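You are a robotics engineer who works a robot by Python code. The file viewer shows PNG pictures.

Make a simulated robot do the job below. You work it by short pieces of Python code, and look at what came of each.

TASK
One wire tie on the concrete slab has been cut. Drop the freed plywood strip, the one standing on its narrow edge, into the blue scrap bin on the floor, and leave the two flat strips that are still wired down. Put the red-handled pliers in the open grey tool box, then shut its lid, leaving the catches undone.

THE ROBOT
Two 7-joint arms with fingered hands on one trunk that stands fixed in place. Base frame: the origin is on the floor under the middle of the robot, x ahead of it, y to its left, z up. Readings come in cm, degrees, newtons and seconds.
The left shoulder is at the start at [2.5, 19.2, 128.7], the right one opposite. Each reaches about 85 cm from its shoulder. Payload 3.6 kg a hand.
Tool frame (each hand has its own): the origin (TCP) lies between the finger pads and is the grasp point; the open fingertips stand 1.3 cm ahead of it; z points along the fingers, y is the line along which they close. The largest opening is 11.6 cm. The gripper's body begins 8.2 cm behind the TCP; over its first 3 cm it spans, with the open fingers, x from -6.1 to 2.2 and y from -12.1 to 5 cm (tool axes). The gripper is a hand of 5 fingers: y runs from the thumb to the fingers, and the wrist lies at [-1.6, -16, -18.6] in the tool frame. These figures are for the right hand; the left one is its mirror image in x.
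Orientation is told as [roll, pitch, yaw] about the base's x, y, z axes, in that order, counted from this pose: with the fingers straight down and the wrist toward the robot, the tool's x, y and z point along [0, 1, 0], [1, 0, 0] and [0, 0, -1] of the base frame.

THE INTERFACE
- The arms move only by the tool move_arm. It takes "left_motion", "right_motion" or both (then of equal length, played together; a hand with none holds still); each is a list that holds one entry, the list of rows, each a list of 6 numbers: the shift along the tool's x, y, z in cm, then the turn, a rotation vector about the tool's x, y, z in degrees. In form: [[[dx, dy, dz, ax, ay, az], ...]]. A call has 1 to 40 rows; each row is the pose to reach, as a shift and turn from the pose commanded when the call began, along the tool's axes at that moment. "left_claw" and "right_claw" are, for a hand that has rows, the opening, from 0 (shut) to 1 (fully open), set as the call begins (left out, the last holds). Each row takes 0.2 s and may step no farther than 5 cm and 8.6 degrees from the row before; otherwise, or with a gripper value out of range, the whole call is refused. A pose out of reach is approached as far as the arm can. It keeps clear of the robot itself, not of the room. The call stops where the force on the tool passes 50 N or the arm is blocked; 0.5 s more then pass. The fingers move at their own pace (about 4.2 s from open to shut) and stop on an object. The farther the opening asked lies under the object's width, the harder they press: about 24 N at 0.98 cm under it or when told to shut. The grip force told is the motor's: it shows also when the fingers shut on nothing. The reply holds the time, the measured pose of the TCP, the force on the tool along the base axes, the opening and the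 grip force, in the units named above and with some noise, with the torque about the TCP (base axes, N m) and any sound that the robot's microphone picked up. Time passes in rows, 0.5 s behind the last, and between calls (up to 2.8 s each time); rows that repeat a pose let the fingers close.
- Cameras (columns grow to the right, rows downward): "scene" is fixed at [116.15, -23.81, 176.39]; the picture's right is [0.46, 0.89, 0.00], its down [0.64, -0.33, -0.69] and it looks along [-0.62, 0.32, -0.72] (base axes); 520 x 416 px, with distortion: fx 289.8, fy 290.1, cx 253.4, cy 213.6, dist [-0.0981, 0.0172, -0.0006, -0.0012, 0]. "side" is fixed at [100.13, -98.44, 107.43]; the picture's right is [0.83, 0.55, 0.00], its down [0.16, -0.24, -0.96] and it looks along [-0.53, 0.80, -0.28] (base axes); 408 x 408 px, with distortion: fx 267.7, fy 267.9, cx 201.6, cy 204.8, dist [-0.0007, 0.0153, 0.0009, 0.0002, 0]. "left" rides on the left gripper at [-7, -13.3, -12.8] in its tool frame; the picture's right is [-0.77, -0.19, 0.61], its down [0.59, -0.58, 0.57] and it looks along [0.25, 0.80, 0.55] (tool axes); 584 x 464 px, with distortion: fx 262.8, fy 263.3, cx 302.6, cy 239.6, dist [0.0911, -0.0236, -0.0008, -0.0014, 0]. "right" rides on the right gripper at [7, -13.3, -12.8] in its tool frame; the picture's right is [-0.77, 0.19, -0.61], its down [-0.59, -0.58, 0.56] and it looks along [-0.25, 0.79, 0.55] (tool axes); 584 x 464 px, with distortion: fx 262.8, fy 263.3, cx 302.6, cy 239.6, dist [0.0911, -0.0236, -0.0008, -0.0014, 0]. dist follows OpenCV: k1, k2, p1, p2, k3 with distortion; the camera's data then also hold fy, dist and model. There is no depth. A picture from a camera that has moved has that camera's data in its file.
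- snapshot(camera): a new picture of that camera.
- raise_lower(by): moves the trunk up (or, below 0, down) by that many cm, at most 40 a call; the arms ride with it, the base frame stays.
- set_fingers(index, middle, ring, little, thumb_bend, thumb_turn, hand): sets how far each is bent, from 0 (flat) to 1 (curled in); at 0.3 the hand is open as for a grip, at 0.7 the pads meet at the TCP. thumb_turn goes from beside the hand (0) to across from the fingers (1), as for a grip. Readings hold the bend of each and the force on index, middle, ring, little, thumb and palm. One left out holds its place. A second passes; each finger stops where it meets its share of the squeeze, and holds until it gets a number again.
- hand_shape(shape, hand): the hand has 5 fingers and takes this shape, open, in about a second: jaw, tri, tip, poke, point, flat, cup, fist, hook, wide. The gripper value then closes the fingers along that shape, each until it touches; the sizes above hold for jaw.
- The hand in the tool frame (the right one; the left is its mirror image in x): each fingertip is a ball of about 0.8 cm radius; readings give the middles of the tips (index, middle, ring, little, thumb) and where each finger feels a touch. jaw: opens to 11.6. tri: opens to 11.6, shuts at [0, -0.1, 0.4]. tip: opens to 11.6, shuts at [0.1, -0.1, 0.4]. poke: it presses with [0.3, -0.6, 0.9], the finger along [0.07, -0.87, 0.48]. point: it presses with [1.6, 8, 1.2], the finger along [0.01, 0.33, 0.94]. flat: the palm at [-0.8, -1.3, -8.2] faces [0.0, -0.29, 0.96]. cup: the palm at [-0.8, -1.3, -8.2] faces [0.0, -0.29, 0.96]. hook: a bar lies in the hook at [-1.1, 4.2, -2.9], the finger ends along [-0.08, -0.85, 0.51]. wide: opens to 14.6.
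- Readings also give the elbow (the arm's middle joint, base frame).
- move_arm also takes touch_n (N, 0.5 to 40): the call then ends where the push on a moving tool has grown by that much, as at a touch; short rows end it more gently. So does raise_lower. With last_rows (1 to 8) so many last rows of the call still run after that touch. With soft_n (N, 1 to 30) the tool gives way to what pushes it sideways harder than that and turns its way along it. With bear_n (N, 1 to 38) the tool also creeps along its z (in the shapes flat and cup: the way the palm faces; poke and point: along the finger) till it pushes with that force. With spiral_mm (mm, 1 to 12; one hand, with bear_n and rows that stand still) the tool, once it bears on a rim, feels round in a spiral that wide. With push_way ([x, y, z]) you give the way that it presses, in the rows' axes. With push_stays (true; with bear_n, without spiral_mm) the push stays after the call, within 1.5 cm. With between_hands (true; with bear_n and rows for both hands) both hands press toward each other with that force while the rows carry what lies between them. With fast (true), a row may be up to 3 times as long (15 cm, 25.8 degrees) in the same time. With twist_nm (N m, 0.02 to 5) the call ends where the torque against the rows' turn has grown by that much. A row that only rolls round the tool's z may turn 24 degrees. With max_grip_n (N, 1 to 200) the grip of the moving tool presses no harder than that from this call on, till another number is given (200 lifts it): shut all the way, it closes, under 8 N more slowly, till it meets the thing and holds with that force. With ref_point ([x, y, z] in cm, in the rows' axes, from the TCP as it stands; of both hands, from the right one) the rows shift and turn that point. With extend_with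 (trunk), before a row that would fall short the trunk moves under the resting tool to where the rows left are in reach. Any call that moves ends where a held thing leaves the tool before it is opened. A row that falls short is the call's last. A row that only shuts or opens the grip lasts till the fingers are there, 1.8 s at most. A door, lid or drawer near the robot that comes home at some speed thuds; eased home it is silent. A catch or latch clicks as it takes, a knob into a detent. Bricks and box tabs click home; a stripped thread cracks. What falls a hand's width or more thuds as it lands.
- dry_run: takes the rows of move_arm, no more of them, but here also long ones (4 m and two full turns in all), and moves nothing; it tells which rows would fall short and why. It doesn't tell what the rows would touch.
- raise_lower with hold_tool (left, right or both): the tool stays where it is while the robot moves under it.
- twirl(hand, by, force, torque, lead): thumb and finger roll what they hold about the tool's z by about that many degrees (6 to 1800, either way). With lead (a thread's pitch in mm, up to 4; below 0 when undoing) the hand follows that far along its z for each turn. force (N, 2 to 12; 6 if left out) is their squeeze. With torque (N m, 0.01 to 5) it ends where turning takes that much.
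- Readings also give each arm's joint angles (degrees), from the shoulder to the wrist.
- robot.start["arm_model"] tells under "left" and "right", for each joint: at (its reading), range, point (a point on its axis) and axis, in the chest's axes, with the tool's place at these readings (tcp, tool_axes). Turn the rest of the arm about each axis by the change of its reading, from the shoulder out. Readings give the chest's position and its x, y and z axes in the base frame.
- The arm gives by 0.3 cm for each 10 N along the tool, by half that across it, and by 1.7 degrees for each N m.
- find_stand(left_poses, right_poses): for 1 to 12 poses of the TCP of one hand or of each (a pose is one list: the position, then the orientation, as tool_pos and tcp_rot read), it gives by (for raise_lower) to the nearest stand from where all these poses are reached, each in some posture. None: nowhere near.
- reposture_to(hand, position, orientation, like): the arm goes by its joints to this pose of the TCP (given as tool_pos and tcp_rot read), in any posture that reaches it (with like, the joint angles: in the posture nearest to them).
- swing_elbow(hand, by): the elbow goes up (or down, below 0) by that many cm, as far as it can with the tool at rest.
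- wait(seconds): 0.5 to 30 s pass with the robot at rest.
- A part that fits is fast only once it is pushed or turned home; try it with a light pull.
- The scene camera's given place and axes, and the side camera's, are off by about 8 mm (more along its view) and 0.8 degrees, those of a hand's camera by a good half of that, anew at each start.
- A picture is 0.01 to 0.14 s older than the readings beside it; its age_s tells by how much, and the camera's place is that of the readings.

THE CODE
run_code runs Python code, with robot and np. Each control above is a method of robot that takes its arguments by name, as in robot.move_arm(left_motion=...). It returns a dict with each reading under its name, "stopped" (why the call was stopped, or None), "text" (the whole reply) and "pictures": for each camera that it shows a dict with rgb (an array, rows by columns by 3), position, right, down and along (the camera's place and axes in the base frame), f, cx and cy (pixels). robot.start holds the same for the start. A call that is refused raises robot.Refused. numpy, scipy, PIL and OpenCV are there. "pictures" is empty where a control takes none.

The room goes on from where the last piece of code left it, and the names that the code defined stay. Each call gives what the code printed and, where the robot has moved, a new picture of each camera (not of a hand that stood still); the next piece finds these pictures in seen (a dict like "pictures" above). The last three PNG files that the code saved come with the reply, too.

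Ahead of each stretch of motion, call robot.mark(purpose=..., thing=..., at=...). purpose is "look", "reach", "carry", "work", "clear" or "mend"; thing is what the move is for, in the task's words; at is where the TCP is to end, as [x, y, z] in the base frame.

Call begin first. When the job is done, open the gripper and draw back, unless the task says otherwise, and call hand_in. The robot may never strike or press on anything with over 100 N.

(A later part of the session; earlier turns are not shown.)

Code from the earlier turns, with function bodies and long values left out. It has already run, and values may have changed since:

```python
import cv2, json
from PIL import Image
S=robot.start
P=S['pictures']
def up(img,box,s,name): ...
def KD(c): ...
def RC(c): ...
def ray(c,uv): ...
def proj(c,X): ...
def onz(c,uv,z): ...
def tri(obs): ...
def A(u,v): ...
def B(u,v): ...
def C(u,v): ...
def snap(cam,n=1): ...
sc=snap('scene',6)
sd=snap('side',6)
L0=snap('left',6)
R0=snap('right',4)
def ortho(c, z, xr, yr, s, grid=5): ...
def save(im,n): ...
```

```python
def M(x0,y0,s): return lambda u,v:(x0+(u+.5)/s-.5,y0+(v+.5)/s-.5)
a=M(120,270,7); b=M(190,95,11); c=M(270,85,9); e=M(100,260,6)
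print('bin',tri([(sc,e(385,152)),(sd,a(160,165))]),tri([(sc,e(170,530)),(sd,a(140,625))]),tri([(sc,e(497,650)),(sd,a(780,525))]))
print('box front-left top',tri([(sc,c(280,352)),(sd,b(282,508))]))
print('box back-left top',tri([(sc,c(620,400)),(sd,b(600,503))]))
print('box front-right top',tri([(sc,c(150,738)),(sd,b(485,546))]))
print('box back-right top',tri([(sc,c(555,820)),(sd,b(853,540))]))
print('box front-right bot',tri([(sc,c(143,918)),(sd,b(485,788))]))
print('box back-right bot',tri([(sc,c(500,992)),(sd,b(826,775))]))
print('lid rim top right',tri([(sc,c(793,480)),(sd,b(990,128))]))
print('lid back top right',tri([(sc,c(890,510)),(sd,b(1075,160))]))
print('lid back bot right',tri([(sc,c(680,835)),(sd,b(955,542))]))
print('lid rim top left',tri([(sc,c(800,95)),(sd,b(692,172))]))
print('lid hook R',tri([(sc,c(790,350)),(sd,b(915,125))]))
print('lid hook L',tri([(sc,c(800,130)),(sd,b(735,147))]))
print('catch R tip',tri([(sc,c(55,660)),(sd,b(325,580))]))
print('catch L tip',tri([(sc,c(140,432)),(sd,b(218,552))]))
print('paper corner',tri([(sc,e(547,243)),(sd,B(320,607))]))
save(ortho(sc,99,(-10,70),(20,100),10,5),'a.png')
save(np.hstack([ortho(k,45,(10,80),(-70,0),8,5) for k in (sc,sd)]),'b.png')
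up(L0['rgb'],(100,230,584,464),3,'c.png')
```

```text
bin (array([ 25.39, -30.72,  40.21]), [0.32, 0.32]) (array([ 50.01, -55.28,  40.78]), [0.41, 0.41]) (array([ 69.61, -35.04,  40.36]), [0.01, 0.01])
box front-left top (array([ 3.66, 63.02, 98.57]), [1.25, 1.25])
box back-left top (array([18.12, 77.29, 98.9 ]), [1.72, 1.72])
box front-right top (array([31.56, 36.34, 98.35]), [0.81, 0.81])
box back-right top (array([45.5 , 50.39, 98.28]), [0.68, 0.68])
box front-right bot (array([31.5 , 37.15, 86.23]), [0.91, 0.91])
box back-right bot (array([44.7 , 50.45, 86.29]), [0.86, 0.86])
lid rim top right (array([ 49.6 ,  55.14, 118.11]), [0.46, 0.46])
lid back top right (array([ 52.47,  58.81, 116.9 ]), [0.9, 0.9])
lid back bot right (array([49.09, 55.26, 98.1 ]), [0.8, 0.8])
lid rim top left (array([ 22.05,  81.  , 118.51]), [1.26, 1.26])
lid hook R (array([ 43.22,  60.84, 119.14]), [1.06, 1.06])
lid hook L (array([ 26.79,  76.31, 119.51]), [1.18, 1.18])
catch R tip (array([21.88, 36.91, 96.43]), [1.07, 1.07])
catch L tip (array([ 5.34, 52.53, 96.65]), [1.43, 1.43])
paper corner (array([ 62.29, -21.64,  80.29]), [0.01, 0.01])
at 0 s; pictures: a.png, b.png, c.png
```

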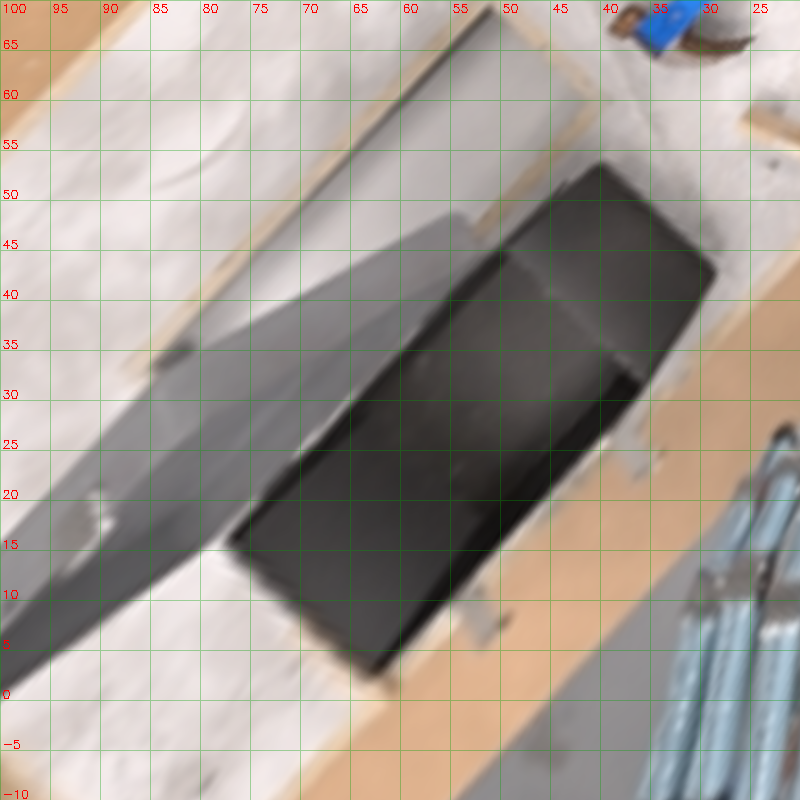

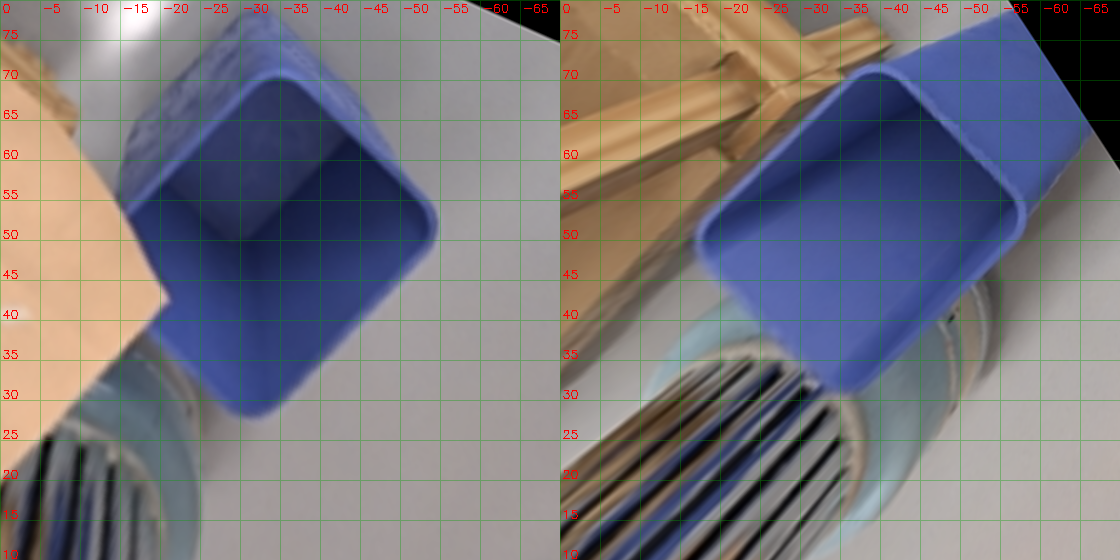

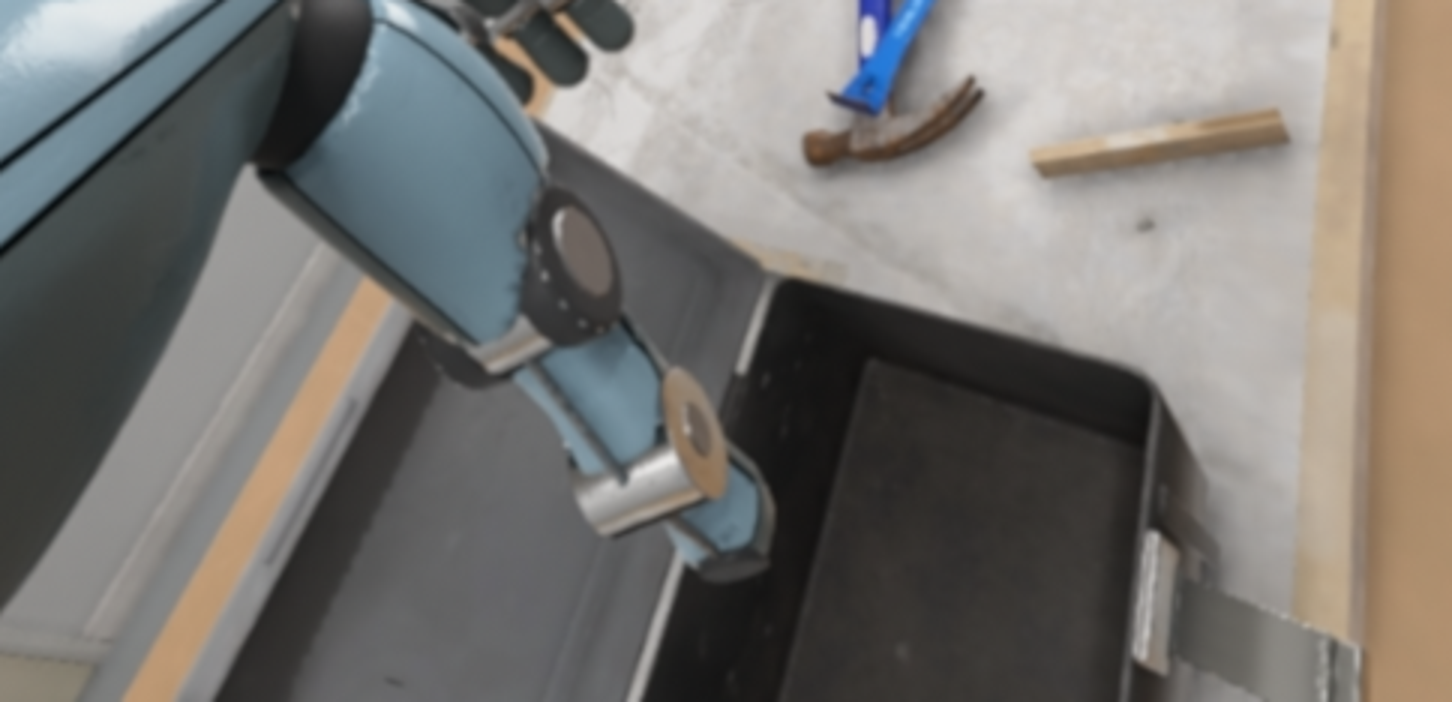

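```python
from scipy.spatial.transform import Rotation as Ro, Slerp
from scipy.optimize import least_squares
R00=np.array([[0,1,0],[1,0,0],[0,0,-1.]]).T
def rpy2R(r): return Ro.from_euler('xyz',r,degrees=True).as_matrix()@R00
def R2rpy(R): return Ro.from_matrix(R@R00.T).as_euler('xyz',degrees=True)
def fs(l=None,r=None):
    kw={}
    if l is not None: kw['left_poses']=l
    if r is not None: kw['right_poses']=r
    try:
        o=robot.find_stand(**kw); return o['text']
    except Exception as ex: return 'ERR '+str(ex)
for roll in (0,15,30,45):
    print('R strip roll',roll,fs(r=[[48.1,27,88,roll,0,-25]]))
for roll in (-15,0,15,30):
    print('L strip roll',roll,fs(l=[[48.1,27,88,roll,0,-25]]))
for roll in (0,15,30):
    print('L pliers',roll,fs(l=[[65,12,87.5,roll,0,-93]]))
    print('R pliers',roll,fs(r=[[65,12,87.5,-roll,0,87]]))
print('L bin',fs(l=[[44,-31,60,0,0,-45]]))
print('R bin',fs(r=[[46,-33,55,0,0,-20]]))
up(sd['rgb'],(90,0,300,120),6,'a.png')
up(sc['rgb'],(170,0,345,190),6,'b.png')
```

```text
R strip roll 0 by: None
R strip roll 15 by: -20.0
R strip roll 30 by: -20.0
R strip roll 45 by: -20.0
L strip roll -15 by: 0.0
L strip roll 0 by: 0.0
L strip roll 15 by: 0.0
L strip roll 30 by: 0.0
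L pliers 0 by: -40.0
R pliers 0 by: -40.0
L pliers 15 by: -40.0
R pliers 15 by: -40.0
L pliers 30 by: -40.0
R pliers 30 by: -30.0
L bin by: -30.0
R bin by: -20.0
at 0 s; pictures: scene, side, a.png, b.png
```

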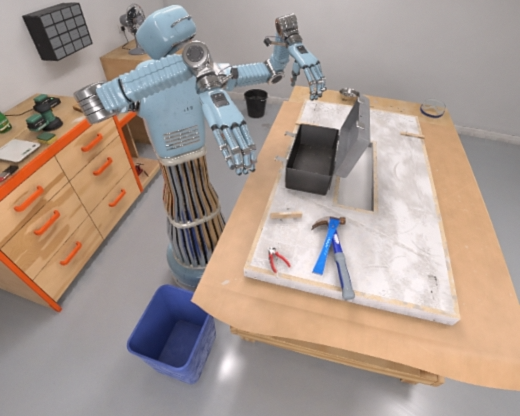

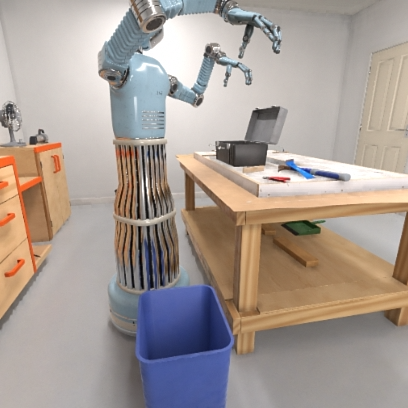

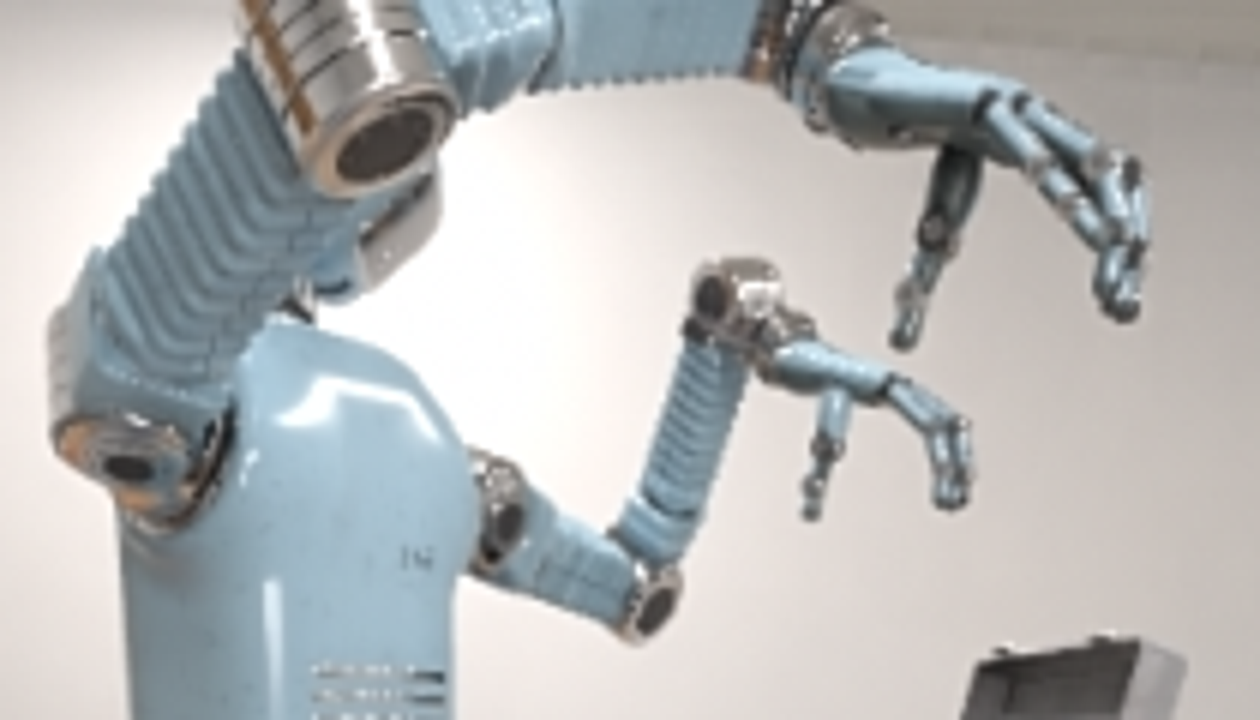

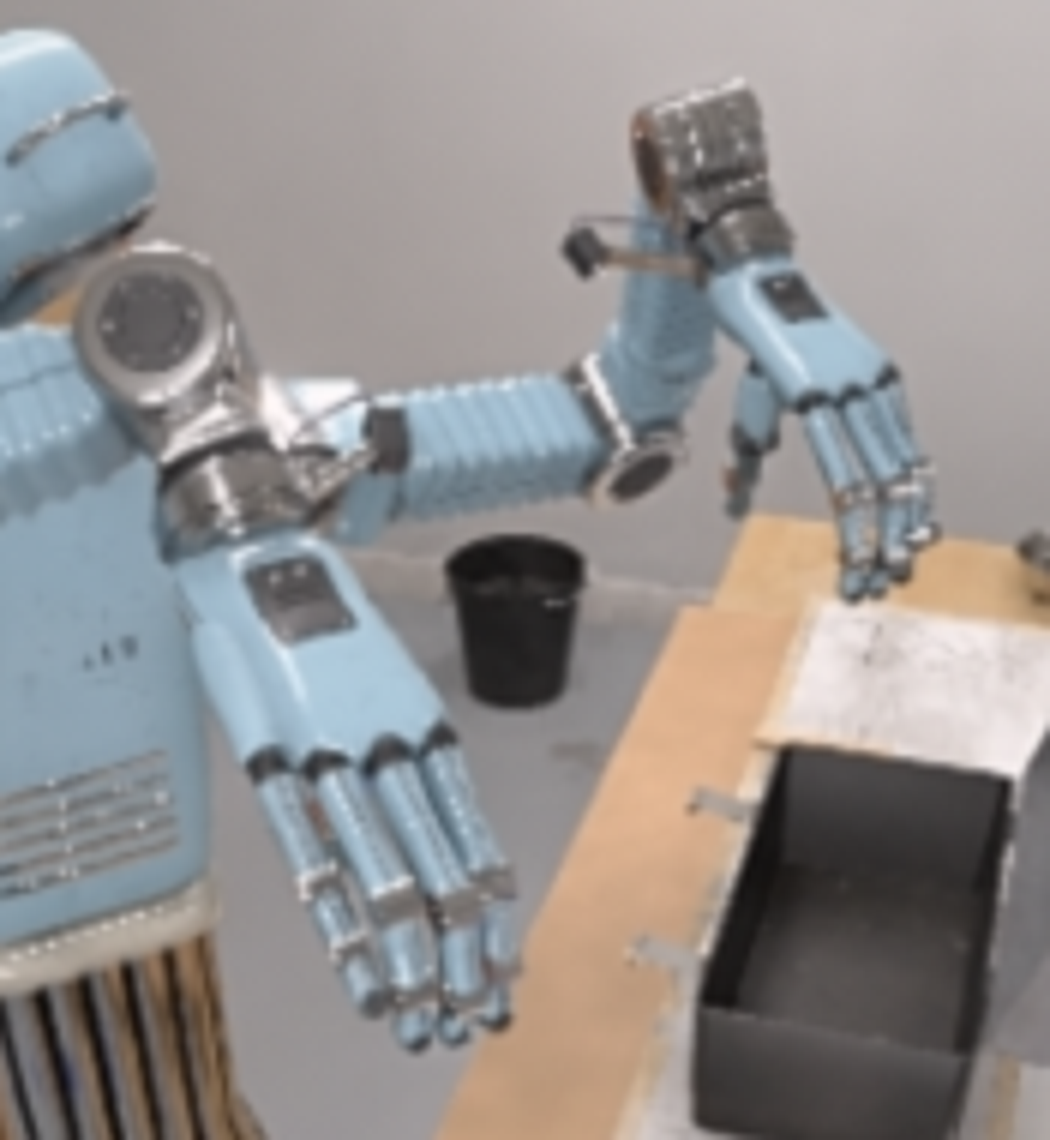

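```python
AM=S['arm_model']
def fk(h,q):
    m=AM[h]; pts=np.array(m['point'],float); ax=np.array(m['axis'],float)
    T_R=np.eye(3);T_p=np.zeros(3);out=[];axs=[]
    for i in range(7):
        out.append(T_R@pts[i]+T_p); axs.append(T_R@ax[i])
        Ri=Ro.from_rotvec(ax[i]/np.linalg.norm(ax[i])*np.radians(q[i]-m['at'][i])).as_matrix()
        T_p=T_R@(pts[i]-Ri@pts[i])+T_p; T_R=T_R@Ri
    return T_R@np.array(m['tcp'])+T_p, T_R@np.array(m['tool_axes']).T, np.array(out), np.array(axs)
for h in ('left','right'):
    p,R,o,ax=fk(h,[0,0,0,2,0,0,0]); print(h,p,o,np.linalg.norm(o[5]-o[1]))
cmd={h:(np.array(S[h+'_tool_pos'],float),rpy2R([0,0,0])) for h in ('left','right')}
def rows_to(h,poses,base=None):
    p0,R0_=base or cmd[h]
    return [list(map(float,np.r_[R0_.T@(np.array(p)-p0),Ro.from_matrix(R0_.T@R).as_rotvec(degrees=True)])) for p,R in poses]
o=robot.dry_run(left_motion=[rows_to('left',[([48,27,105],rpy2R([0,0,-25])),([48,27,88],rpy2R([0,0,-25]))])])
print(o)
o=robot.dry_run(right_motion=[rows_to('right',[([48,27,105],rpy2R([15,0,-25])),([48,27,88],rpy2R([15,0,-25]))])])
print(o)
o=robot.dry_run(right_motion=[rows_to('right',[([65,12,105],rpy2R([0,0,87])),([65,12,88],rpy2R([0,0,87]))])])
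print(o)
```

```text
left [  0.73  17.63 -84.54] [[  1.97  12.42   0.02]
 [  1.97  19.22   0.01]
 [  1.97  19.22  -9.34]
 [  4.9   19.23 -31.19]
 [  2.31  19.23 -40.51]
 [  3.01  19.24 -60.07]
 [  3.2   19.25 -65.57]] 60.09460021241575
right [  0.71 -17.65 -84.54] [[  1.97 -12.5    0.01]
 [  1.97 -19.3    0.01]
 [  1.97 -19.3   -9.36]
 [  4.89 -19.29 -31.19]
 [  2.3  -19.29 -40.51]
 [  2.99 -19.28 -60.08]
 [  3.18 -19.28 -65.57]] 60.1000178389148
{'stopped': None, 'text': 'every row is in reach\nleft fingertips at the last pose, as now bent (base frame): [[53.5, 23.3, 87.5], [54.3, 25.1, 87.5], [55.1, 26.7, 88.0], [55.8, 28.1, 90.0], [41.9, 29.8, 87.6]]', 'every row is in reach': '', 'left fingertips at the last pose, as now bent (base frame)': [[53.5, 23.3, 87.5], [54.3, 25.1, 87.5], [55.1, 26.7, 88.0], [55.8, 28.1, 90.0], [41.9, 29.8, 87.6]], 'pictures': {}}
{'stopped': None, 'text': "right hand would fall short: row 2 (row 2: the arm would meet the robot's body; short by 7.5 cm and 0.0 degrees; the last pose is in reach with the trunk moved by -10.0 cm; with extend_with the robot looks for a place from which the rows are in reach)\nright fingertips at the last pose, as now bent (base frame): [[54.3, 25.1, 87.8], [53.5, 23.5, 87.3], [52.7, 21.8, 87.4], [51.9, 19.9, 88.9], [41.9, 29.9, 87.7]]", 'right hand would fall short': "row 2 (row 2: the arm would meet the robot's body; short by 7.5 cm and 0.0 degrees; the last pose is in reach with the trunk moved by -10.0 cm; with extend_with the robot looks for a place from which the rows are in reach)", 'right fingertips at the last pose, as now bent (base frame)': [[54.3, 25.1, 87.8], [53.5, 23.5, 87.3], [52.7, 21.8, 87.4], [51.9, 19.9, 88.9], [41.9, 29.9, 87.7]], 'pictures': {}}
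{'stopped': None, 'text': 'right hand would fall short: row 1, 2 (row 1: joint 7 at its end (1 is at the shoulder); short by 12.8 cm and 38.0 degrees; the last pose is in reach with the trunk moved by -15.0 cm; with extend_with the robot looks for a place from which the rows are in reach)\nright fingertips at the last pose, as now bent (base frame): [[64.3, 18.7, 87.6], [66.2, 18.6, 87.6], [68.0, 18.5, 88.1], [69.6, 18.4, 90.1], [64.6, 5.3, 87.7]]', 'right hand would fall short': 'row 1, 2 (row 1: joint 7 at its end (1 is at the shoulder); short by 12.8 cm and 38.0 degrees; the last pose is in reach with the trunk moved by -15.0 cm; with extend_with the robot looks for a place from which the rows are in reach)', 'right fingertips at the last pose, as now bent (base frame)': [[64.3, 18.7, 87.6], [66.2, 18.6, 87.6], [68.0, 18.5, 88.1], [69.6, 18.4, 90.1], [64.6, 5.3, 87.7]], 'pictures': {}}
at 0 s; pictures: scene, side
```

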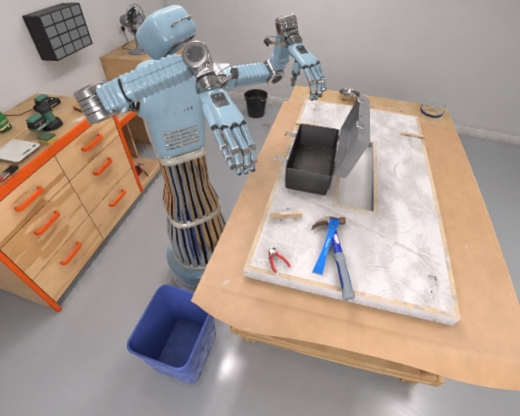

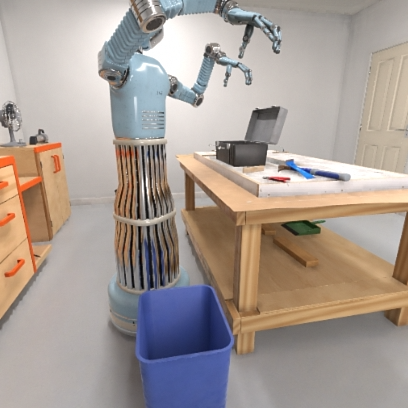

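```python
import re,time
def dry(h,poses,short=True):
    o=robot.dry_run(**{h+'_motion':[rows_to(h,poses)]})
    return o['text'].split('\n')[0] if short else o['text']
t=time.time()
for x in (74,78,82,86,90,94,98,102):
    print(x,fs(l=[[x,17.6,88,0,0,0]]),dry('left',[([50,25,110],rpy2R([0,0,0])),([x,17.6,88],rpy2R([0,0,0]))]))
print(time.time()-t)
for roll in (0,10,20):
    print(roll,dry('left',[([50,25,110],rpy2R([0,0,-40])),([64.3,12.3,87.5],rpy2R([roll,0,-93]))]))
```

```text
74 by: -30.0 every row is in reach
78 by: -40.0 left hand would fall short: row 2 (row 2: the arm is stretched; short by 1.0 cm and 0.0 degrees; the last pose is in reach with the trunk moved by -15.0 cm; with extend_with the robot looks for a place from which the rows are in reach)
82 by: -40.0 left hand would fall short: row 2 (row 2: the arm is stretched; short by 4.9 cm and 0.0 degrees; the last pose is in reach with the trunk moved by -25.0 cm; with extend_with the robot looks for a place from which the rows are in reach)
86 by: None left hand would fall short: row 2 (row 2: the arm is stretched; short by 8.9 cm and 0.0 degrees; the last pose is in reach with the trunk moved by -20.0 cm; with extend_with the robot looks for a place from which the rows are in reach)
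90 by: None left hand would fall short: row 2 (row 2: the arm is stretched; short by 12.7 cm and 0.0 degrees; the last pose is in reach with the trunk moved by -35.0 cm; with extend_with the robot looks for a place from which the rows are in reach)
94 by: None left hand would fall short: row 2 (row 2: the arm is stretched; short by 16.6 cm and 0.0 degrees; no clear posture reaches the last pose from here; with extend_with the robot looks for a place from which the rows are in reach)
98 by: None left hand would fall short: row 2 (row 2: the arm is stretched; short by 20.5 cm and 0.0 degrees; no clear posture reaches the last pose from here; with extend_with the robot looks for a place from which the rows are in reach)
102 by: None left hand would fall short: row 2 (row 2: the arm is stretched; short by 24.3 cm and 0.0 degrees; no clear posture reaches the last pose from here; with extend_with the robot looks for a place from which the rows are in reach)
4.631580352783203
0 left hand would fall short: row 2 (row 2: the arm is stretched; short by 5.7 cm and 11.0 degrees; the last pose is in reach with the trunk moved by -25.0 cm; with extend_with the robot looks for a place from which the rows are in reach)
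10 left hand would fall short: row 2 (row 2: the arm is stretched; short by 3.2 cm and 6.0 degrees; the last pose is in reach with the trunk moved by -20.0 cm; with extend_with the robot looks for a place from which the rows are in reach)
20 left hand would fall short: row 2 (row 2: the arm is stretched; short by 0.7 cm and 1.0 degrees; the last pose is in reach with the trunk moved by -15.0 cm; with extend_with the robot looks for a place from which the rows are in reach)
at 0 s; pictures: scene, side
```

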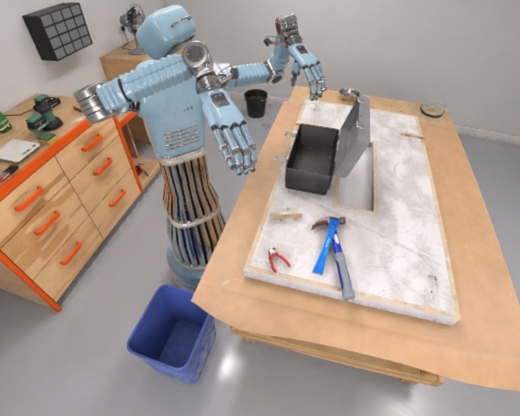

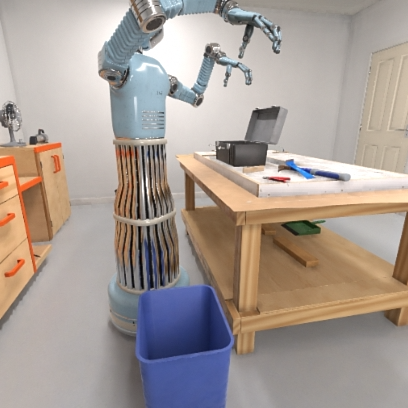

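```python
def chest_guess(by):
    th=np.radians(2.17-0.6*by)
    return np.array([31.1*np.sin(th),0.05,128.66+by]),Ro.from_euler('y',th).as_matrix()
def chest_of(r): return np.array(r['chest position'],float),np.array(r['chest axes'],float).T
def fkw(h,q,ch):
    p,R,o,ax=fk(h,q); return ch[1]@p+ch[0],ch[1]@R,o@ch[1].T+ch[0],ax@ch[1].T
def jac(h,q,ch):
    p,R,o,ax=fkw(h,q,ch)
    return p,R,o,np.vstack([np.cross(ax,p-o).T,ax.T*30])
def ik(h,q,pt,Rt,ch,it=40):
    q=np.array(q,float)
    for i in range(it):
        p,R,o,J=jac(h,q,ch)
        e=np.r_[pt-p,30*Ro.from_matrix(Rt@R.T).as_rotvec()]
        n=np.linalg.norm(e)
        if n<0.02: break
        if n>5: e*=5/n
        q+=np.degrees(J.T@np.linalg.solve(J@J.T+1.0*np.eye(6),e))
    return q,n,o
def margin(h,q):
    r=np.array(AM[h]['range']); return np.minimum(q-r[:,0],r[:,1]-q).min()
def sweep(h,q,pt,Rt,ch,n=4,step=25):
    q,e,o=ik(h,q,pt,Rt,ch,120); res=[(q,e,o)]
    for sg in (1,-1):
        qq=q.copy();prev=None
        for k in range(n*5):
            J=jac(h,qq,ch)[3]; v=np.linalg.svd(J)[2][-1]
            v=v*sg if prev is None else v*np.sign(v@prev)
            prev=v; qq,e,o=ik(h,qq+v*step/5,pt,Rt,ch)
            if k%5==4: (res.append((qq,e,o)) if sg>0 else res.insert(0,(qq,e,o)))
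    for qq,e,o in res: print('   ',qq.round(0),'err %.1f m %.0f'%(e,margin(h,qq)),'elbow',o[3].round(0),'wrist',o[5].round(0))
    return q
qL=np.array(AM['left']['at']);qR=np.array(AM['right']['at'])
print('R strip'); q=sweep('right',qR,np.array([47.7,26,88]),rpy2R([15,0,-25]),chest_guess(-20))
print('R bin'); q=sweep('right',q,np.array([46,-33,55]),rpy2R([0,0,-25]),chest_guess(-20))
print('L strip'); q=sweep('left',qL,np.array([48,27,88]),rpy2R([0,0,-25]),chest_guess(0))
print('L bin'); q=sweep('left',q,np.array([45,-32,62]),rpy2R([0,0,-60]),chest_guess(-25))
print('L pliers'); q=sweep('left',q,np.array([64.3,12.3,87.5]),rpy2R([0,0,-93]),chest_guess(-25))
print('L box'); q=sweep('left',q,np.array([29,53,89]),rpy2R([0,10,-10]),chest_guess(-25))
print('L box'); q=sweep('left',q,np.array([29,53,89]),rpy2R([0,10,-10]),chest_guess(0))
```

```text
R strip
    [ 156.  -13. -116.   81.  -81.   64.  -29.] err 0.0 m 10 elbow [ 26.   6. 125.] wrist [ 30.  27. 106.]
    [ 144.   -8. -106.   81.  -95.   77.  -28.] err 0.0 m 15 elbow [ 31.   3. 122.] wrist [ 30.  27. 106.]
    [ 132.   -6.  -96.   82. -108.   90.  -31.] err 0.0 m 17 elbow [ 35.   1. 118.] wrist [ 30.  27. 106.]
    [ 119.   -6.  -86.   82. -122.  102.  -37.] err 0.0 m 13 elbow [ 37.  -0. 113.] wrist [ 30.  27. 106.]
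    [ 108.   -7.  -77.   82. -138.  112.  -45.] err 0.0 m 3 elbow [ 38.  -1. 108.] wrist [ 30.  27. 106.]
    [  97.  -11.  -68.   81. -154.  118.  -56.] err 0.0 m -3 elbow [ 37.  -1. 102.] wrist [ 30.  27. 106.]
    [  87.  -15.  -61.   81. -172.  121.  -68.] err 0.0 m -8 elbow [35. -1. 98.] wrist [ 30.  27. 106.]
    [  78.  -20.  -54.   81. -189.  121.  -80.] err 0.0 m -25 elbow [32.  0. 95.] wrist [ 30.  27. 106.]
    [  68.  -27.  -47.   80. -207.  118.  -92.] err 0.0 m -43 elbow [28.  2. 92.] wrist [ 30.  27. 106.]
R bin
    [  21.   62.  -59.  105. -197.   61.  -69.] err 0.0 m -33 elbow [ 16. -45.  91.] wrist [ 31. -28.  74.]
    [  33.   66.  -77.  106. -195.   64.  -58.] err 0.0 m -31 elbow [ 20. -45.  94.] wrist [ 31. -28.  74.]
    [  46.   67.  -95.  106. -194.   67.  -47.] err 0.0 m -30 elbow [ 24. -45.  96.] wrist [ 31. -28.  74.]
    [  59.   65. -113.  106. -192.   69.  -36.] err 0.0 m -28 elbow [ 29. -43.  98.] wrist [ 31. -28.  74.]
    [  71.   59. -130.  105. -188.   71.  -24.] err 0.0 m -24 elbow [ 33. -40. 100.] wrist [ 31. -28.  74.]
    [  80.   50. -146.  105. -184.   72.  -11.] err 0.0 m -20 elbow [ 37. -36. 101.] wrist [ 31. -28.  74.]
    [  86.   38. -160.  104. -179.   72.    4.] err 0.0 m -15 elbow [ 40. -30. 101.] wrist [ 31. -28.  74.]
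    [  90.   25. -173.  104. -173.   71.   20.] err 0.0 m -26 elbow [ 41. -23. 100.] wrist [ 31. -28.  74.]
    [  90.   11. -185.  104. -168.   69.   35.] err 0.0 m -38 elbow [ 41. -17.  98.] wrist [ 31. -28.  74.]
L strip
    [ 15.  -5.  41. 106.  30. -87. -57.] err 0.0 m 18 elbow [12. 18. 99.] wrist [ 34.  35. 107.]
    [  8.   6.  27. 105.  38. -79. -45.] err 0.0 m 29 elbow [ 9. 24. 98.] wrist [ 34.  35. 107.]
    [  3.  19.  15. 105.  45. -69. -34.] err 0.0 m 39 elbow [ 7. 30. 99.] wrist [ 34.  35. 107.]
    [  1.  33.   4. 105.  51. -58. -22.] err 0.0 m 39 elbow [  6.  36. 102.] wrist [ 34.  35. 107.]
    [  1.  47.  -9. 105.  54. -46. -11.] err 0.0 m 39 elbow [  6.  42. 107.] wrist [ 34.  35. 107.]
    [  5.  59. -22. 105.  54. -35.   1.] err 0.0 m 39 elbow [  8.  45. 112.] wrist [ 34.  35. 107.]
    [ 12.  69. -36. 106.  50. -26.  15.] err 0.0 m 38 elbow [ 10.  47. 116.] wrist [ 34.  35. 107.]
    [ 20.  74. -49. 106.  41. -20.  31.] err 0.0 m 38 elbow [ 12.  48. 120.] wrist [ 34.  35. 107.]
    [ 28.  78. -60. 106.  30. -16.  47.] err 0.0 m 38 elbow [ 13.  48. 122.] wrist [ 34.  35. 107.]
L bin
    [ 16. -58.   1.  77. -17. -51. -63.] err 0.0 m -35 elbow [12. -7. 87.] wrist [ 38. -17.  81.]
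    [ 19. -46. -13.  77. -12. -55. -47.] err 0.0 m -23 elbow [13. -4. 82.] wrist [ 38. -17.  81.]
    [ 25. -34. -24.  78.  -5. -57. -31.] err 0.0 m -11 elbow [15.  0. 78.] wrist [ 38. -17.  81.]
    [ 34. -23. -35.  78.   2. -57. -14.] err 0.0 m 0 elbow [19.  4. 77.] wrist [ 38. -17.  81.]
    [ 43. -13. -46.  79.   8. -56.   2.] err 0.0 m 10 elbow [24.  8. 77.] wrist [ 38. -17.  81.]
    [ 53.  -5. -58.  79.  14. -53.  19.] err 0.0 m 18 elbow [30. 10. 78.] wrist [ 38. -17.  81.]
    [ 65.   1. -70.  80.  18. -50.  35.] err 0.0 m 24 elbow [34. 11. 82.] wrist [ 38. -17.  81.]
    [ 76.   4. -83.  80.  21. -45.  52.] err 0.0 m 27 elbow [38. 11. 87.] wrist [ 38. -17.  81.]
    [ 88.   4. -95.  80.  21. -40.  70.] err 0.0 m 27 elbow [41.  9. 92.] wrist [ 38. -17.  81.]
L pliers
    [  85.   10.   47.   63.   24. -132.  -84.] err 0.0 m -17 elbow [43. 17. 94.] wrist [ 67.  28. 106.]
    [  80.   16.   35.   63.   42. -128.  -75.] err 0.0 m -13 elbow [42. 20. 92.] wrist [ 67.  28. 106.]
    [  77.   23.   21.   63.   59. -121.  -69.] err 0.0 m -6 elbow [42. 24. 92.] wrist [ 67.  28. 106.]
    [  75.   31.    7.   63.   75. -113.  -65.] err 0.0 m 2 elbow [41. 28. 93.] wrist [ 67.  28. 106.]
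    [  75.   40.   -8.   63.   90. -103.  -64.] err 0.0 m 12 elbow [40. 31. 94.] wrist [ 67.  28. 106.]
    [ 78.  48. -25.  63. 104. -94. -65.] err 0.0 m 21 elbow [40. 34. 97.] wrist [ 67.  28. 106.]
    [ 83.  55. -41.  63. 118. -86. -68.] err 0.0 m 29 elbow [ 39.  36. 100.] wrist [ 67.  28. 106.]
    [ 90.  60. -59.  64. 131. -79. -73.] err 0.0 m 33 elbow [ 39.  37. 104.] wrist [ 67.  28. 106.]
    [ 98.  63. -77.  64. 144. -74. -78.] err 0.0 m 20 elbow [ 39.  37. 107.] wrist [ 67.  28. 106.]
L box
    [  44.   48.   92.  112.   31. -156.  -60.] err 0.0 m -41 elbow [26. 42. 87.] wrist [ 17.  57. 110.]
    [  35.   48.   90.  112.   48. -151.  -45.] err 0.0 m -36 elbow [22. 43. 85.] wrist [ 17.  57. 110.]
    [  24.   48.   88.  112.   64. -141.  -34.] err 0.0 m -26 elbow [17. 44. 84.] wrist [ 17.  57. 110.]
    [   9.   49.   85.  112.   77. -128.  -27.] err 0.0 m -13 elbow [10. 45. 85.] wrist [ 17.  57. 110.]
    [  -8.   51.   82.  112.   87. -112.  -25.] err 0.0 m 3 elbow [ 3. 45. 87.] wrist [ 17.  57. 110.]
    [-24.  53.  80. 111.  95. -96. -25.] err 0.0 m 19 elbow [-3. 45. 92.] wrist [ 17.  57. 110.]
    [-41.  56.  79. 111. 104. -80. -28.] err 0.0 m 25 elbow [-7. 45. 99.] wrist [ 17.  57. 110.]
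    [-58.  59.  79. 111. 114. -66. -33.] err 0.0 m 8 elbow [ -9.  44. 105.] wrist [ 17.  57. 110.]
    [-74.  61.  79. 111. 126. -54. -41.] err 0.0 m -8 elbow [ -9.  43. 112.] wrist [ 17.  57. 110.]
L box
    [-40.  70.  17.  95. 101. -34. -40.] err 0.0 m 26 elbow [ -8.  48. 122.] wrist [ 17.  57. 110.]
    [-34.  58.  25.  96.  88. -48. -38.] err 0.0 m 32 elbow [ -9.  46. 116.] wrist [ 17.  57. 110.]
    [-26.  46.  34.  96.  77. -63. -41.] err 0.0 m 40 elbow [ -8.  42. 110.] wrist [ 17.  57. 110.]
    [-18.  35.  44.  97.  67. -77. -45.] err 0.0 m 38 elbow [ -5.  39. 105.] wrist [ 17.  57. 110.]
    [ -8.  26.  55.  97.  56. -90. -52.] err 0.0 m 25 elbow [ -0.  35. 102.] wrist [ 17.  57. 110.]
    [   3.   20.   66.   98.   45. -101.  -61.] err 0.0 m 14 elbow [  5.  32. 100.] wrist [ 17.  57. 110.]
    [  14.   16.   78.   98.   32. -109.  -72.] err 0.0 m 6 elbow [ 11.  30. 100.] wrist [ 17.  57. 110.]
    [  25.   15.   90.   98.   18. -114.  -84.] err 0.0 m 1 elbow [ 16.  29. 102.] wrist [ 17.  57. 110.]
    [  36.   16.  101.   98.    3. -116.  -97.] err 0.0 m -1 elbow [ 21.  29. 104.] wrist [ 17.  57. 110.]
at 0 s; pictures: none, as the robot has not moved
```

```python
ch=chest_guess(-15)
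print('L hold'); q=sweep('left',qL,np.array([31,43.45,129.6]),rpy2R([0,0,0]),ch,2)
print('R strip'); q=sweep('right',qR,np.array([47.7,26,88]),rpy2R([15,0,-25]),ch,3)
for yaw in (-60,-80):
    print('R bin',yaw); q=sweep('right',q,np.array([46,-34,55]),rpy2R([10,0,yaw]),ch,3)
for roll in (0,10,20):
    print('L pliers',roll); q=sweep('left',[78,48,-25,63,104,-94,-65],np.array([64.3,12.3,87.5]),rpy2R([roll,0,-90]),chest_guess(-18),2)
for roll in (5,10,15,20):
    print(roll,dry('right',[([50,20,120],rpy2R([roll,0,-25])),([47.7,26,88],rpy2R([roll,0,-25]))]))
```

```text
L hold
    [  26.   97.   70.   98.   96. -126.   19.] err 0.0 m -11 elbow [ 12.  50. 120.] wrist [ 15.  45. 148.]
    [   7.   98.   84.   97.   98. -121.   18.] err 0.0 m -6 elbow [ 10.  50. 120.] wrist [ 15.  45. 148.]
    [ -13.   97.   99.   98.  100. -116.   17.] err 0.0 m -1 elbow [  8.  50. 121.] wrist [ 15.  45. 148.]
    [ -32.   96.  114.   98.  103. -111.   16.] err 0.0 m 4 elbow [  6.  50. 121.] wrist [ 15.  45. 148.]
    [ -52.   93.  127.   99.  107. -105.   14.] err 0.0 m 10 elbow [  3.  49. 122.] wrist [ 15.  45. 148.]
R strip
    [ 136.  -14. -111.   76.  -98.   74.  -27.] err 0.0 m 9 elbow [ 30.   4. 124.] wrist [ 30.  27. 106.]
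    [ 123.  -10. -101.   77. -112.   86.  -30.] err 0.0 m 13 elbow [ 34.   2. 120.] wrist [ 30.  27. 106.]
    [ 111.   -9.  -91.   77. -127.   97.  -37.] err 0.0 m 14 elbow [ 36.   0. 115.] wrist [ 30.  27. 106.]
    [  99.  -10.  -81.   77. -142.  106.  -45.] err 0.0 m 9 elbow [ 36.  -1. 110.] wrist [ 30.  27. 106.]
    [  88.  -12.  -72.   77. -159.  112.  -56.] err 0.0 m 3 elbow [ 35.  -2. 105.] wrist [ 30.  27. 106.]
    [  78.  -16.  -64.   76. -176.  114.  -67.] err 0.0 m -12 elbow [ 32.  -1. 101.] wrist [ 30.  27. 106.]
    [  68.  -21.  -56.   76. -193.  113.  -79.] err 0.0 m -29 elbow [29. -1. 97.] wrist [ 30.  27. 106.]
R bin -60
    [  25.   46.  -61.   87. -190.   76.  -44.] err 0.0 m -26 elbow [ 18. -39.  91.] wrist [ 34. -23.  73.]
    [  35.   50.  -78.   88. -183.   78.  -33.] err 0.0 m -19 elbow [ 22. -40.  93.] wrist [ 34. -23.  73.]
    [  47.   50.  -96.   88. -175.   77.  -22.] err 0.0 m -11 elbow [ 26. -39.  96.] wrist [ 34. -23.  73.]
    [  58.   48. -113.   87. -167.   76.  -10.] err 0.0 m -3 elbow [ 30. -37.  98.] wrist [ 34. -23.  73.]
    [  67.   42. -130.   87. -159.   72.    1.] err 0.0 m 5 elbow [ 34. -33. 100.] wrist [ 34. -23.  73.]
    [  75.   33. -146.   87. -152.   67.   14.] err 0.0 m 1 elbow [ 37. -29. 101.] wrist [ 34. -23.  73.]
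    [  80.   22. -161.   86. -144.   60.   26.] err 0.0 m -14 elbow [ 39. -23. 102.] wrist [ 34. -23.  73.]
R bin -80
    [  28.   37.  -55.   79. -184.   89.  -40.] err 0.0 m -20 elbow [ 20. -35.  88.] wrist [ 38. -19.  73.]
    [  37.   42.  -71.   80. -173.   89.  -29.] err 0.0 m -9 elbow [ 24. -36.  91.] wrist [ 38. -19.  73.]
    [  47.   44.  -88.   80. -162.   86.  -19.] err 0.0 m 2 elbow [ 27. -36.  94.] wrist [ 38. -19.  73.]
    [  57.   42. -105.   80. -151.   82.   -9.] err 0.0 m 13 elbow [ 31. -34.  97.] wrist [ 38. -19.  73.]
    [  67.   38. -122.   79. -141.   76.    1.] err 0.0 m 23 elbow [ 34. -31.  99.] wrist [ 38. -19.  73.]
    [  75.   31. -138.   79. -131.   68.    9.] err 0.0 m 9 elbow [ 37. -27. 101.] wrist [ 38. -19.  73.]
    [  81.   22. -154.   79. -121.   58.   17.] err 0.0 m -7 elbow [ 39. -22. 102.] wrist [ 38. -19.  73.]
L pliers 0
    [ 82.  53. -62.  56. 130. -74. -79.] err 0.0 m 34 elbow [ 38.  35. 108.] wrist [ 66.  28. 106.]
    [ 75.  49. -45.  55. 116. -81. -75.] err 0.0 m 34 elbow [ 38.  34. 105.] wrist [ 66.  28. 106.]
    [ 71.  43. -28.  55. 101. -88. -72.] err 0.0 m 27 elbow [ 38.  33. 102.] wrist [ 66.  28. 106.]
    [ 68.  36. -11.  55.  86. -96. -72.] err 0.0 m 19 elbow [38. 30. 99.] wrist [ 66.  28. 106.]
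    [  68.   28.    5.   55.   71. -105.  -73.] err 0.0 m 10 elbow [38. 27. 98.] wrist [ 66.  28. 106.]
L pliers 10
    [ 77.  59. -58.  70. 126. -64. -80.] err 0.0 m 38 elbow [ 35.  38. 107.] wrist [ 63.  28. 106.]
    [ 69.  54. -41.  69. 113. -71. -75.] err 0.0 m 44 elbow [ 35.  37. 103.] wrist [ 63.  28. 106.]
    [ 64.  46. -25.  69.  99. -81. -73.] err 0.0 m 34 elbow [ 35.  35. 100.] wrist [ 63.  28. 106.]
    [ 61.  37.  -9.  69.  85. -91. -72.] err 0.0 m 24 elbow [36. 32. 97.] wrist [ 63.  28. 106.]
    [  61.   28.    6.   69.   71. -101.  -74.] err 0.0 m 14 elbow [36. 28. 95.] wrist [ 63.  28. 106.]
L pliers 20
    [ 55.  28.   7.  79.  70. -96. -78.] err 0.0 m 19 elbow [34. 29. 92.] wrist [ 59.  28. 106.]
    [ 55.  38.  -7.  79.  83. -84. -75.] err 0.0 m 31 elbow [33. 34. 95.] wrist [ 59.  28. 106.]
    [ 58.  49. -22.  80.  96. -73. -75.] err 0.0 m 42 elbow [33. 37. 98.] wrist [ 59.  28. 106.]
    [ 63.  57. -38.  80. 109. -63. -77.] err 0.0 m 52 elbow [ 33.  40. 102.] wrist [ 59.  28. 106.]
    [ 71.  63. -54.  80. 122. -54. -82.] err 0.0 m 42 elbow [ 33.  41. 106.] wrist [ 59.  28. 106.]
5 right hand would fall short: row 2 (row 2: the arm would meet the robot's body; short by 10.5 cm and 0.0 degrees; no clear posture reaches the last pose from here; it does with the tool turned by [28.0, 10.0, 2.0] degrees about the base axes; with extend_with the robot looks for a place from which the rows are in reach)
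10 right hand would fall short: row 2 (row 2: the arm would meet the robot's body; short by 6.8 cm and 0.0 degrees; the last pose is in reach with the trunk moved by -10.0 cm; with extend_with the robot looks for a place from which the rows are in reach)
15 right hand would fall short: row 2 (row 2: the arm would meet the robot's body; short by 3.0 cm and 0.0 degrees; the last pose is in reach with the trunk moved by -5.0 cm; with extend_with the robot looks for a place from which the rows are in reach)
20 every row is in reach
at 0 s; pictures: scene, side
```

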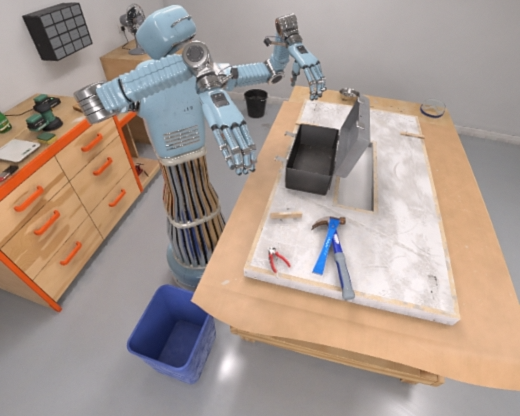

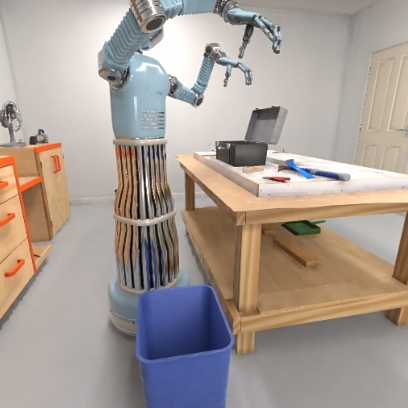

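```python
def show(r,hs=('left','right')):
    print('stopped:',r['stopped'],'t',r.get('t'))
    skip=[h for h in ('left','right') if h not in hs]
    for ln in r['text'].split('\n'):
        if not any(ln.startswith(s+'_') for s in skip): print('  ',ln)
robot.mark(purpose='reach',thing='freed plywood strip',at=[47.9,26.5,88])
r=robot.raise_lower(by=-15); show(r)
```

```text
stopped: None t 2.3
   t: 2.3
   left_tool_pos: [30.98, 43.41, 114.57]
   left_tcp_rot: [0.0, -0.1, 0.1]
   left_force: [-0.3, 0.5, -0.2]
   left_moment: [-0.03, 0.0, 0.02]
   left_grip_width: 11.57
   left_grip_force: 0.2
   left_shape: jaw
   left_bend: [0.3, 0.3, 0.3, 0.3, 0.3, 0.98]
   left_finger forces: [0.0, 0.0, 0.1, 0.0, 0.0, 0.0]
   left_fingertips: [[-0.91, 6.62, 0.49], [1.01, 6.61, 0.56], [2.79, 6.69, 0.03], [4.41, 6.58, -2.02], [0.07, -6.7, 0.4]]
   left_joint angles: [-6.6, 72.4, 79.8, 123.2, 93.9, -108.0, 16.3]
   left_elbow: [3.36, 49.93, 106.99]
   right_tool_pos: [59.81, 1.25, 117.81]
   right_tcp_rot: [0.0, 0.0, 0.1]
   right_force: [-0.9, 0.3, 0.3]
   right_moment: [0.02, 0.0, 0.03]
   right_grip_width: 11.6
   right_grip_force: 0.0
   right_shape: jaw
   right_bend: [0.3, 0.3, 0.3, 0.3, 0.3, 0.98]
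   right_finger forces: [0.0, 0.0, 0.0, 0.0, 0.0, 0.0]
   right_fingertips: [[0.84, 6.62, 0.48], [-1.05, 6.69, 0.51], [-2.78, 6.67, 0.05], [-4.42, 6.61, -2.02], [-0.01, -6.65, 0.4]]
   right_joint angles: [115.2, 46.8, -67.0, 95.0, -111.7, 89.5, -107.3]
   right_elbow: [35.35, -26.77, 128.99]
   trunk travel left (down, up): [-32.9, 43.3]
   chest position: [3.98, -0.12, 113.83]
   chest axes: [[0.9912, 0.0, -0.1321], [0.0, 1.0, -0.0003], [0.1321, 0.0003, 0.9912]]
at 2 s; pictures: scene, right, left, side
```

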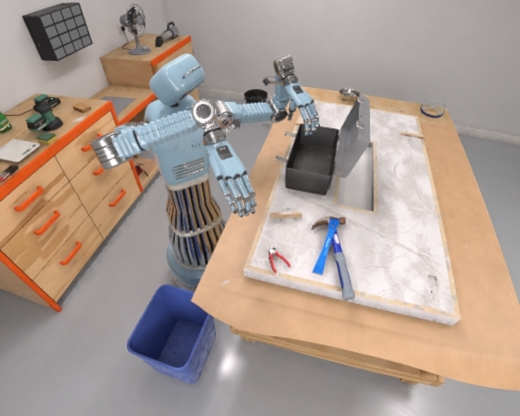

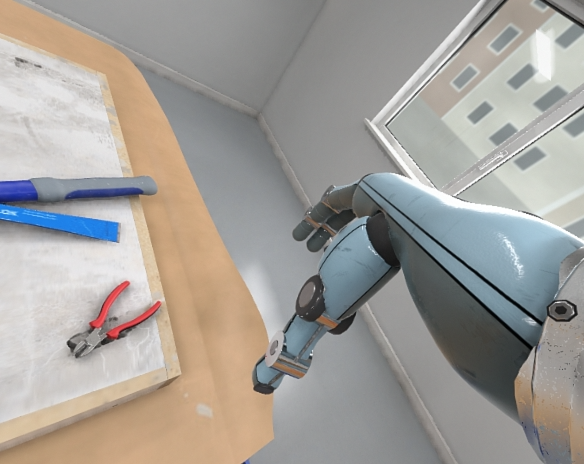

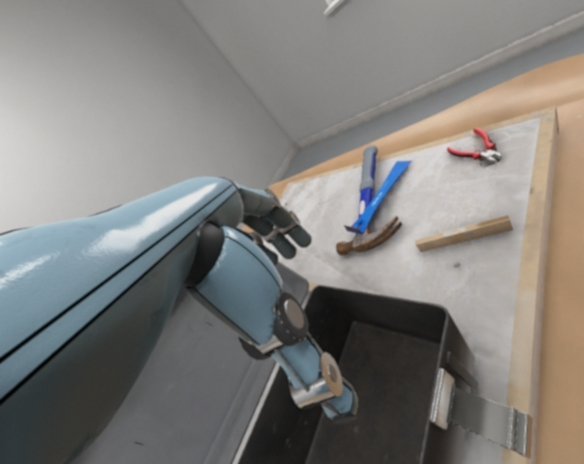

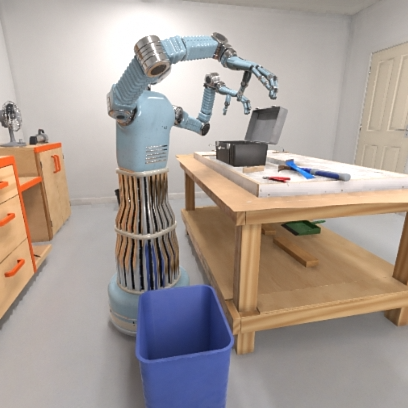

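```python
r1=r
L1=snap('left',6); R1=snap('right',4); sc1=snap('scene',6); sd1=snap('side',6)
up(L1['rgb'],(320,90,584,290),5,'a.png')
up(R1['rgb'],(0,200,290,464),4,'b.png')
up(L1['rgb'],(200,250,584,464),4,'c.png')
```

```text
at 2 s; pictures: a.png, b.png, c.png
```

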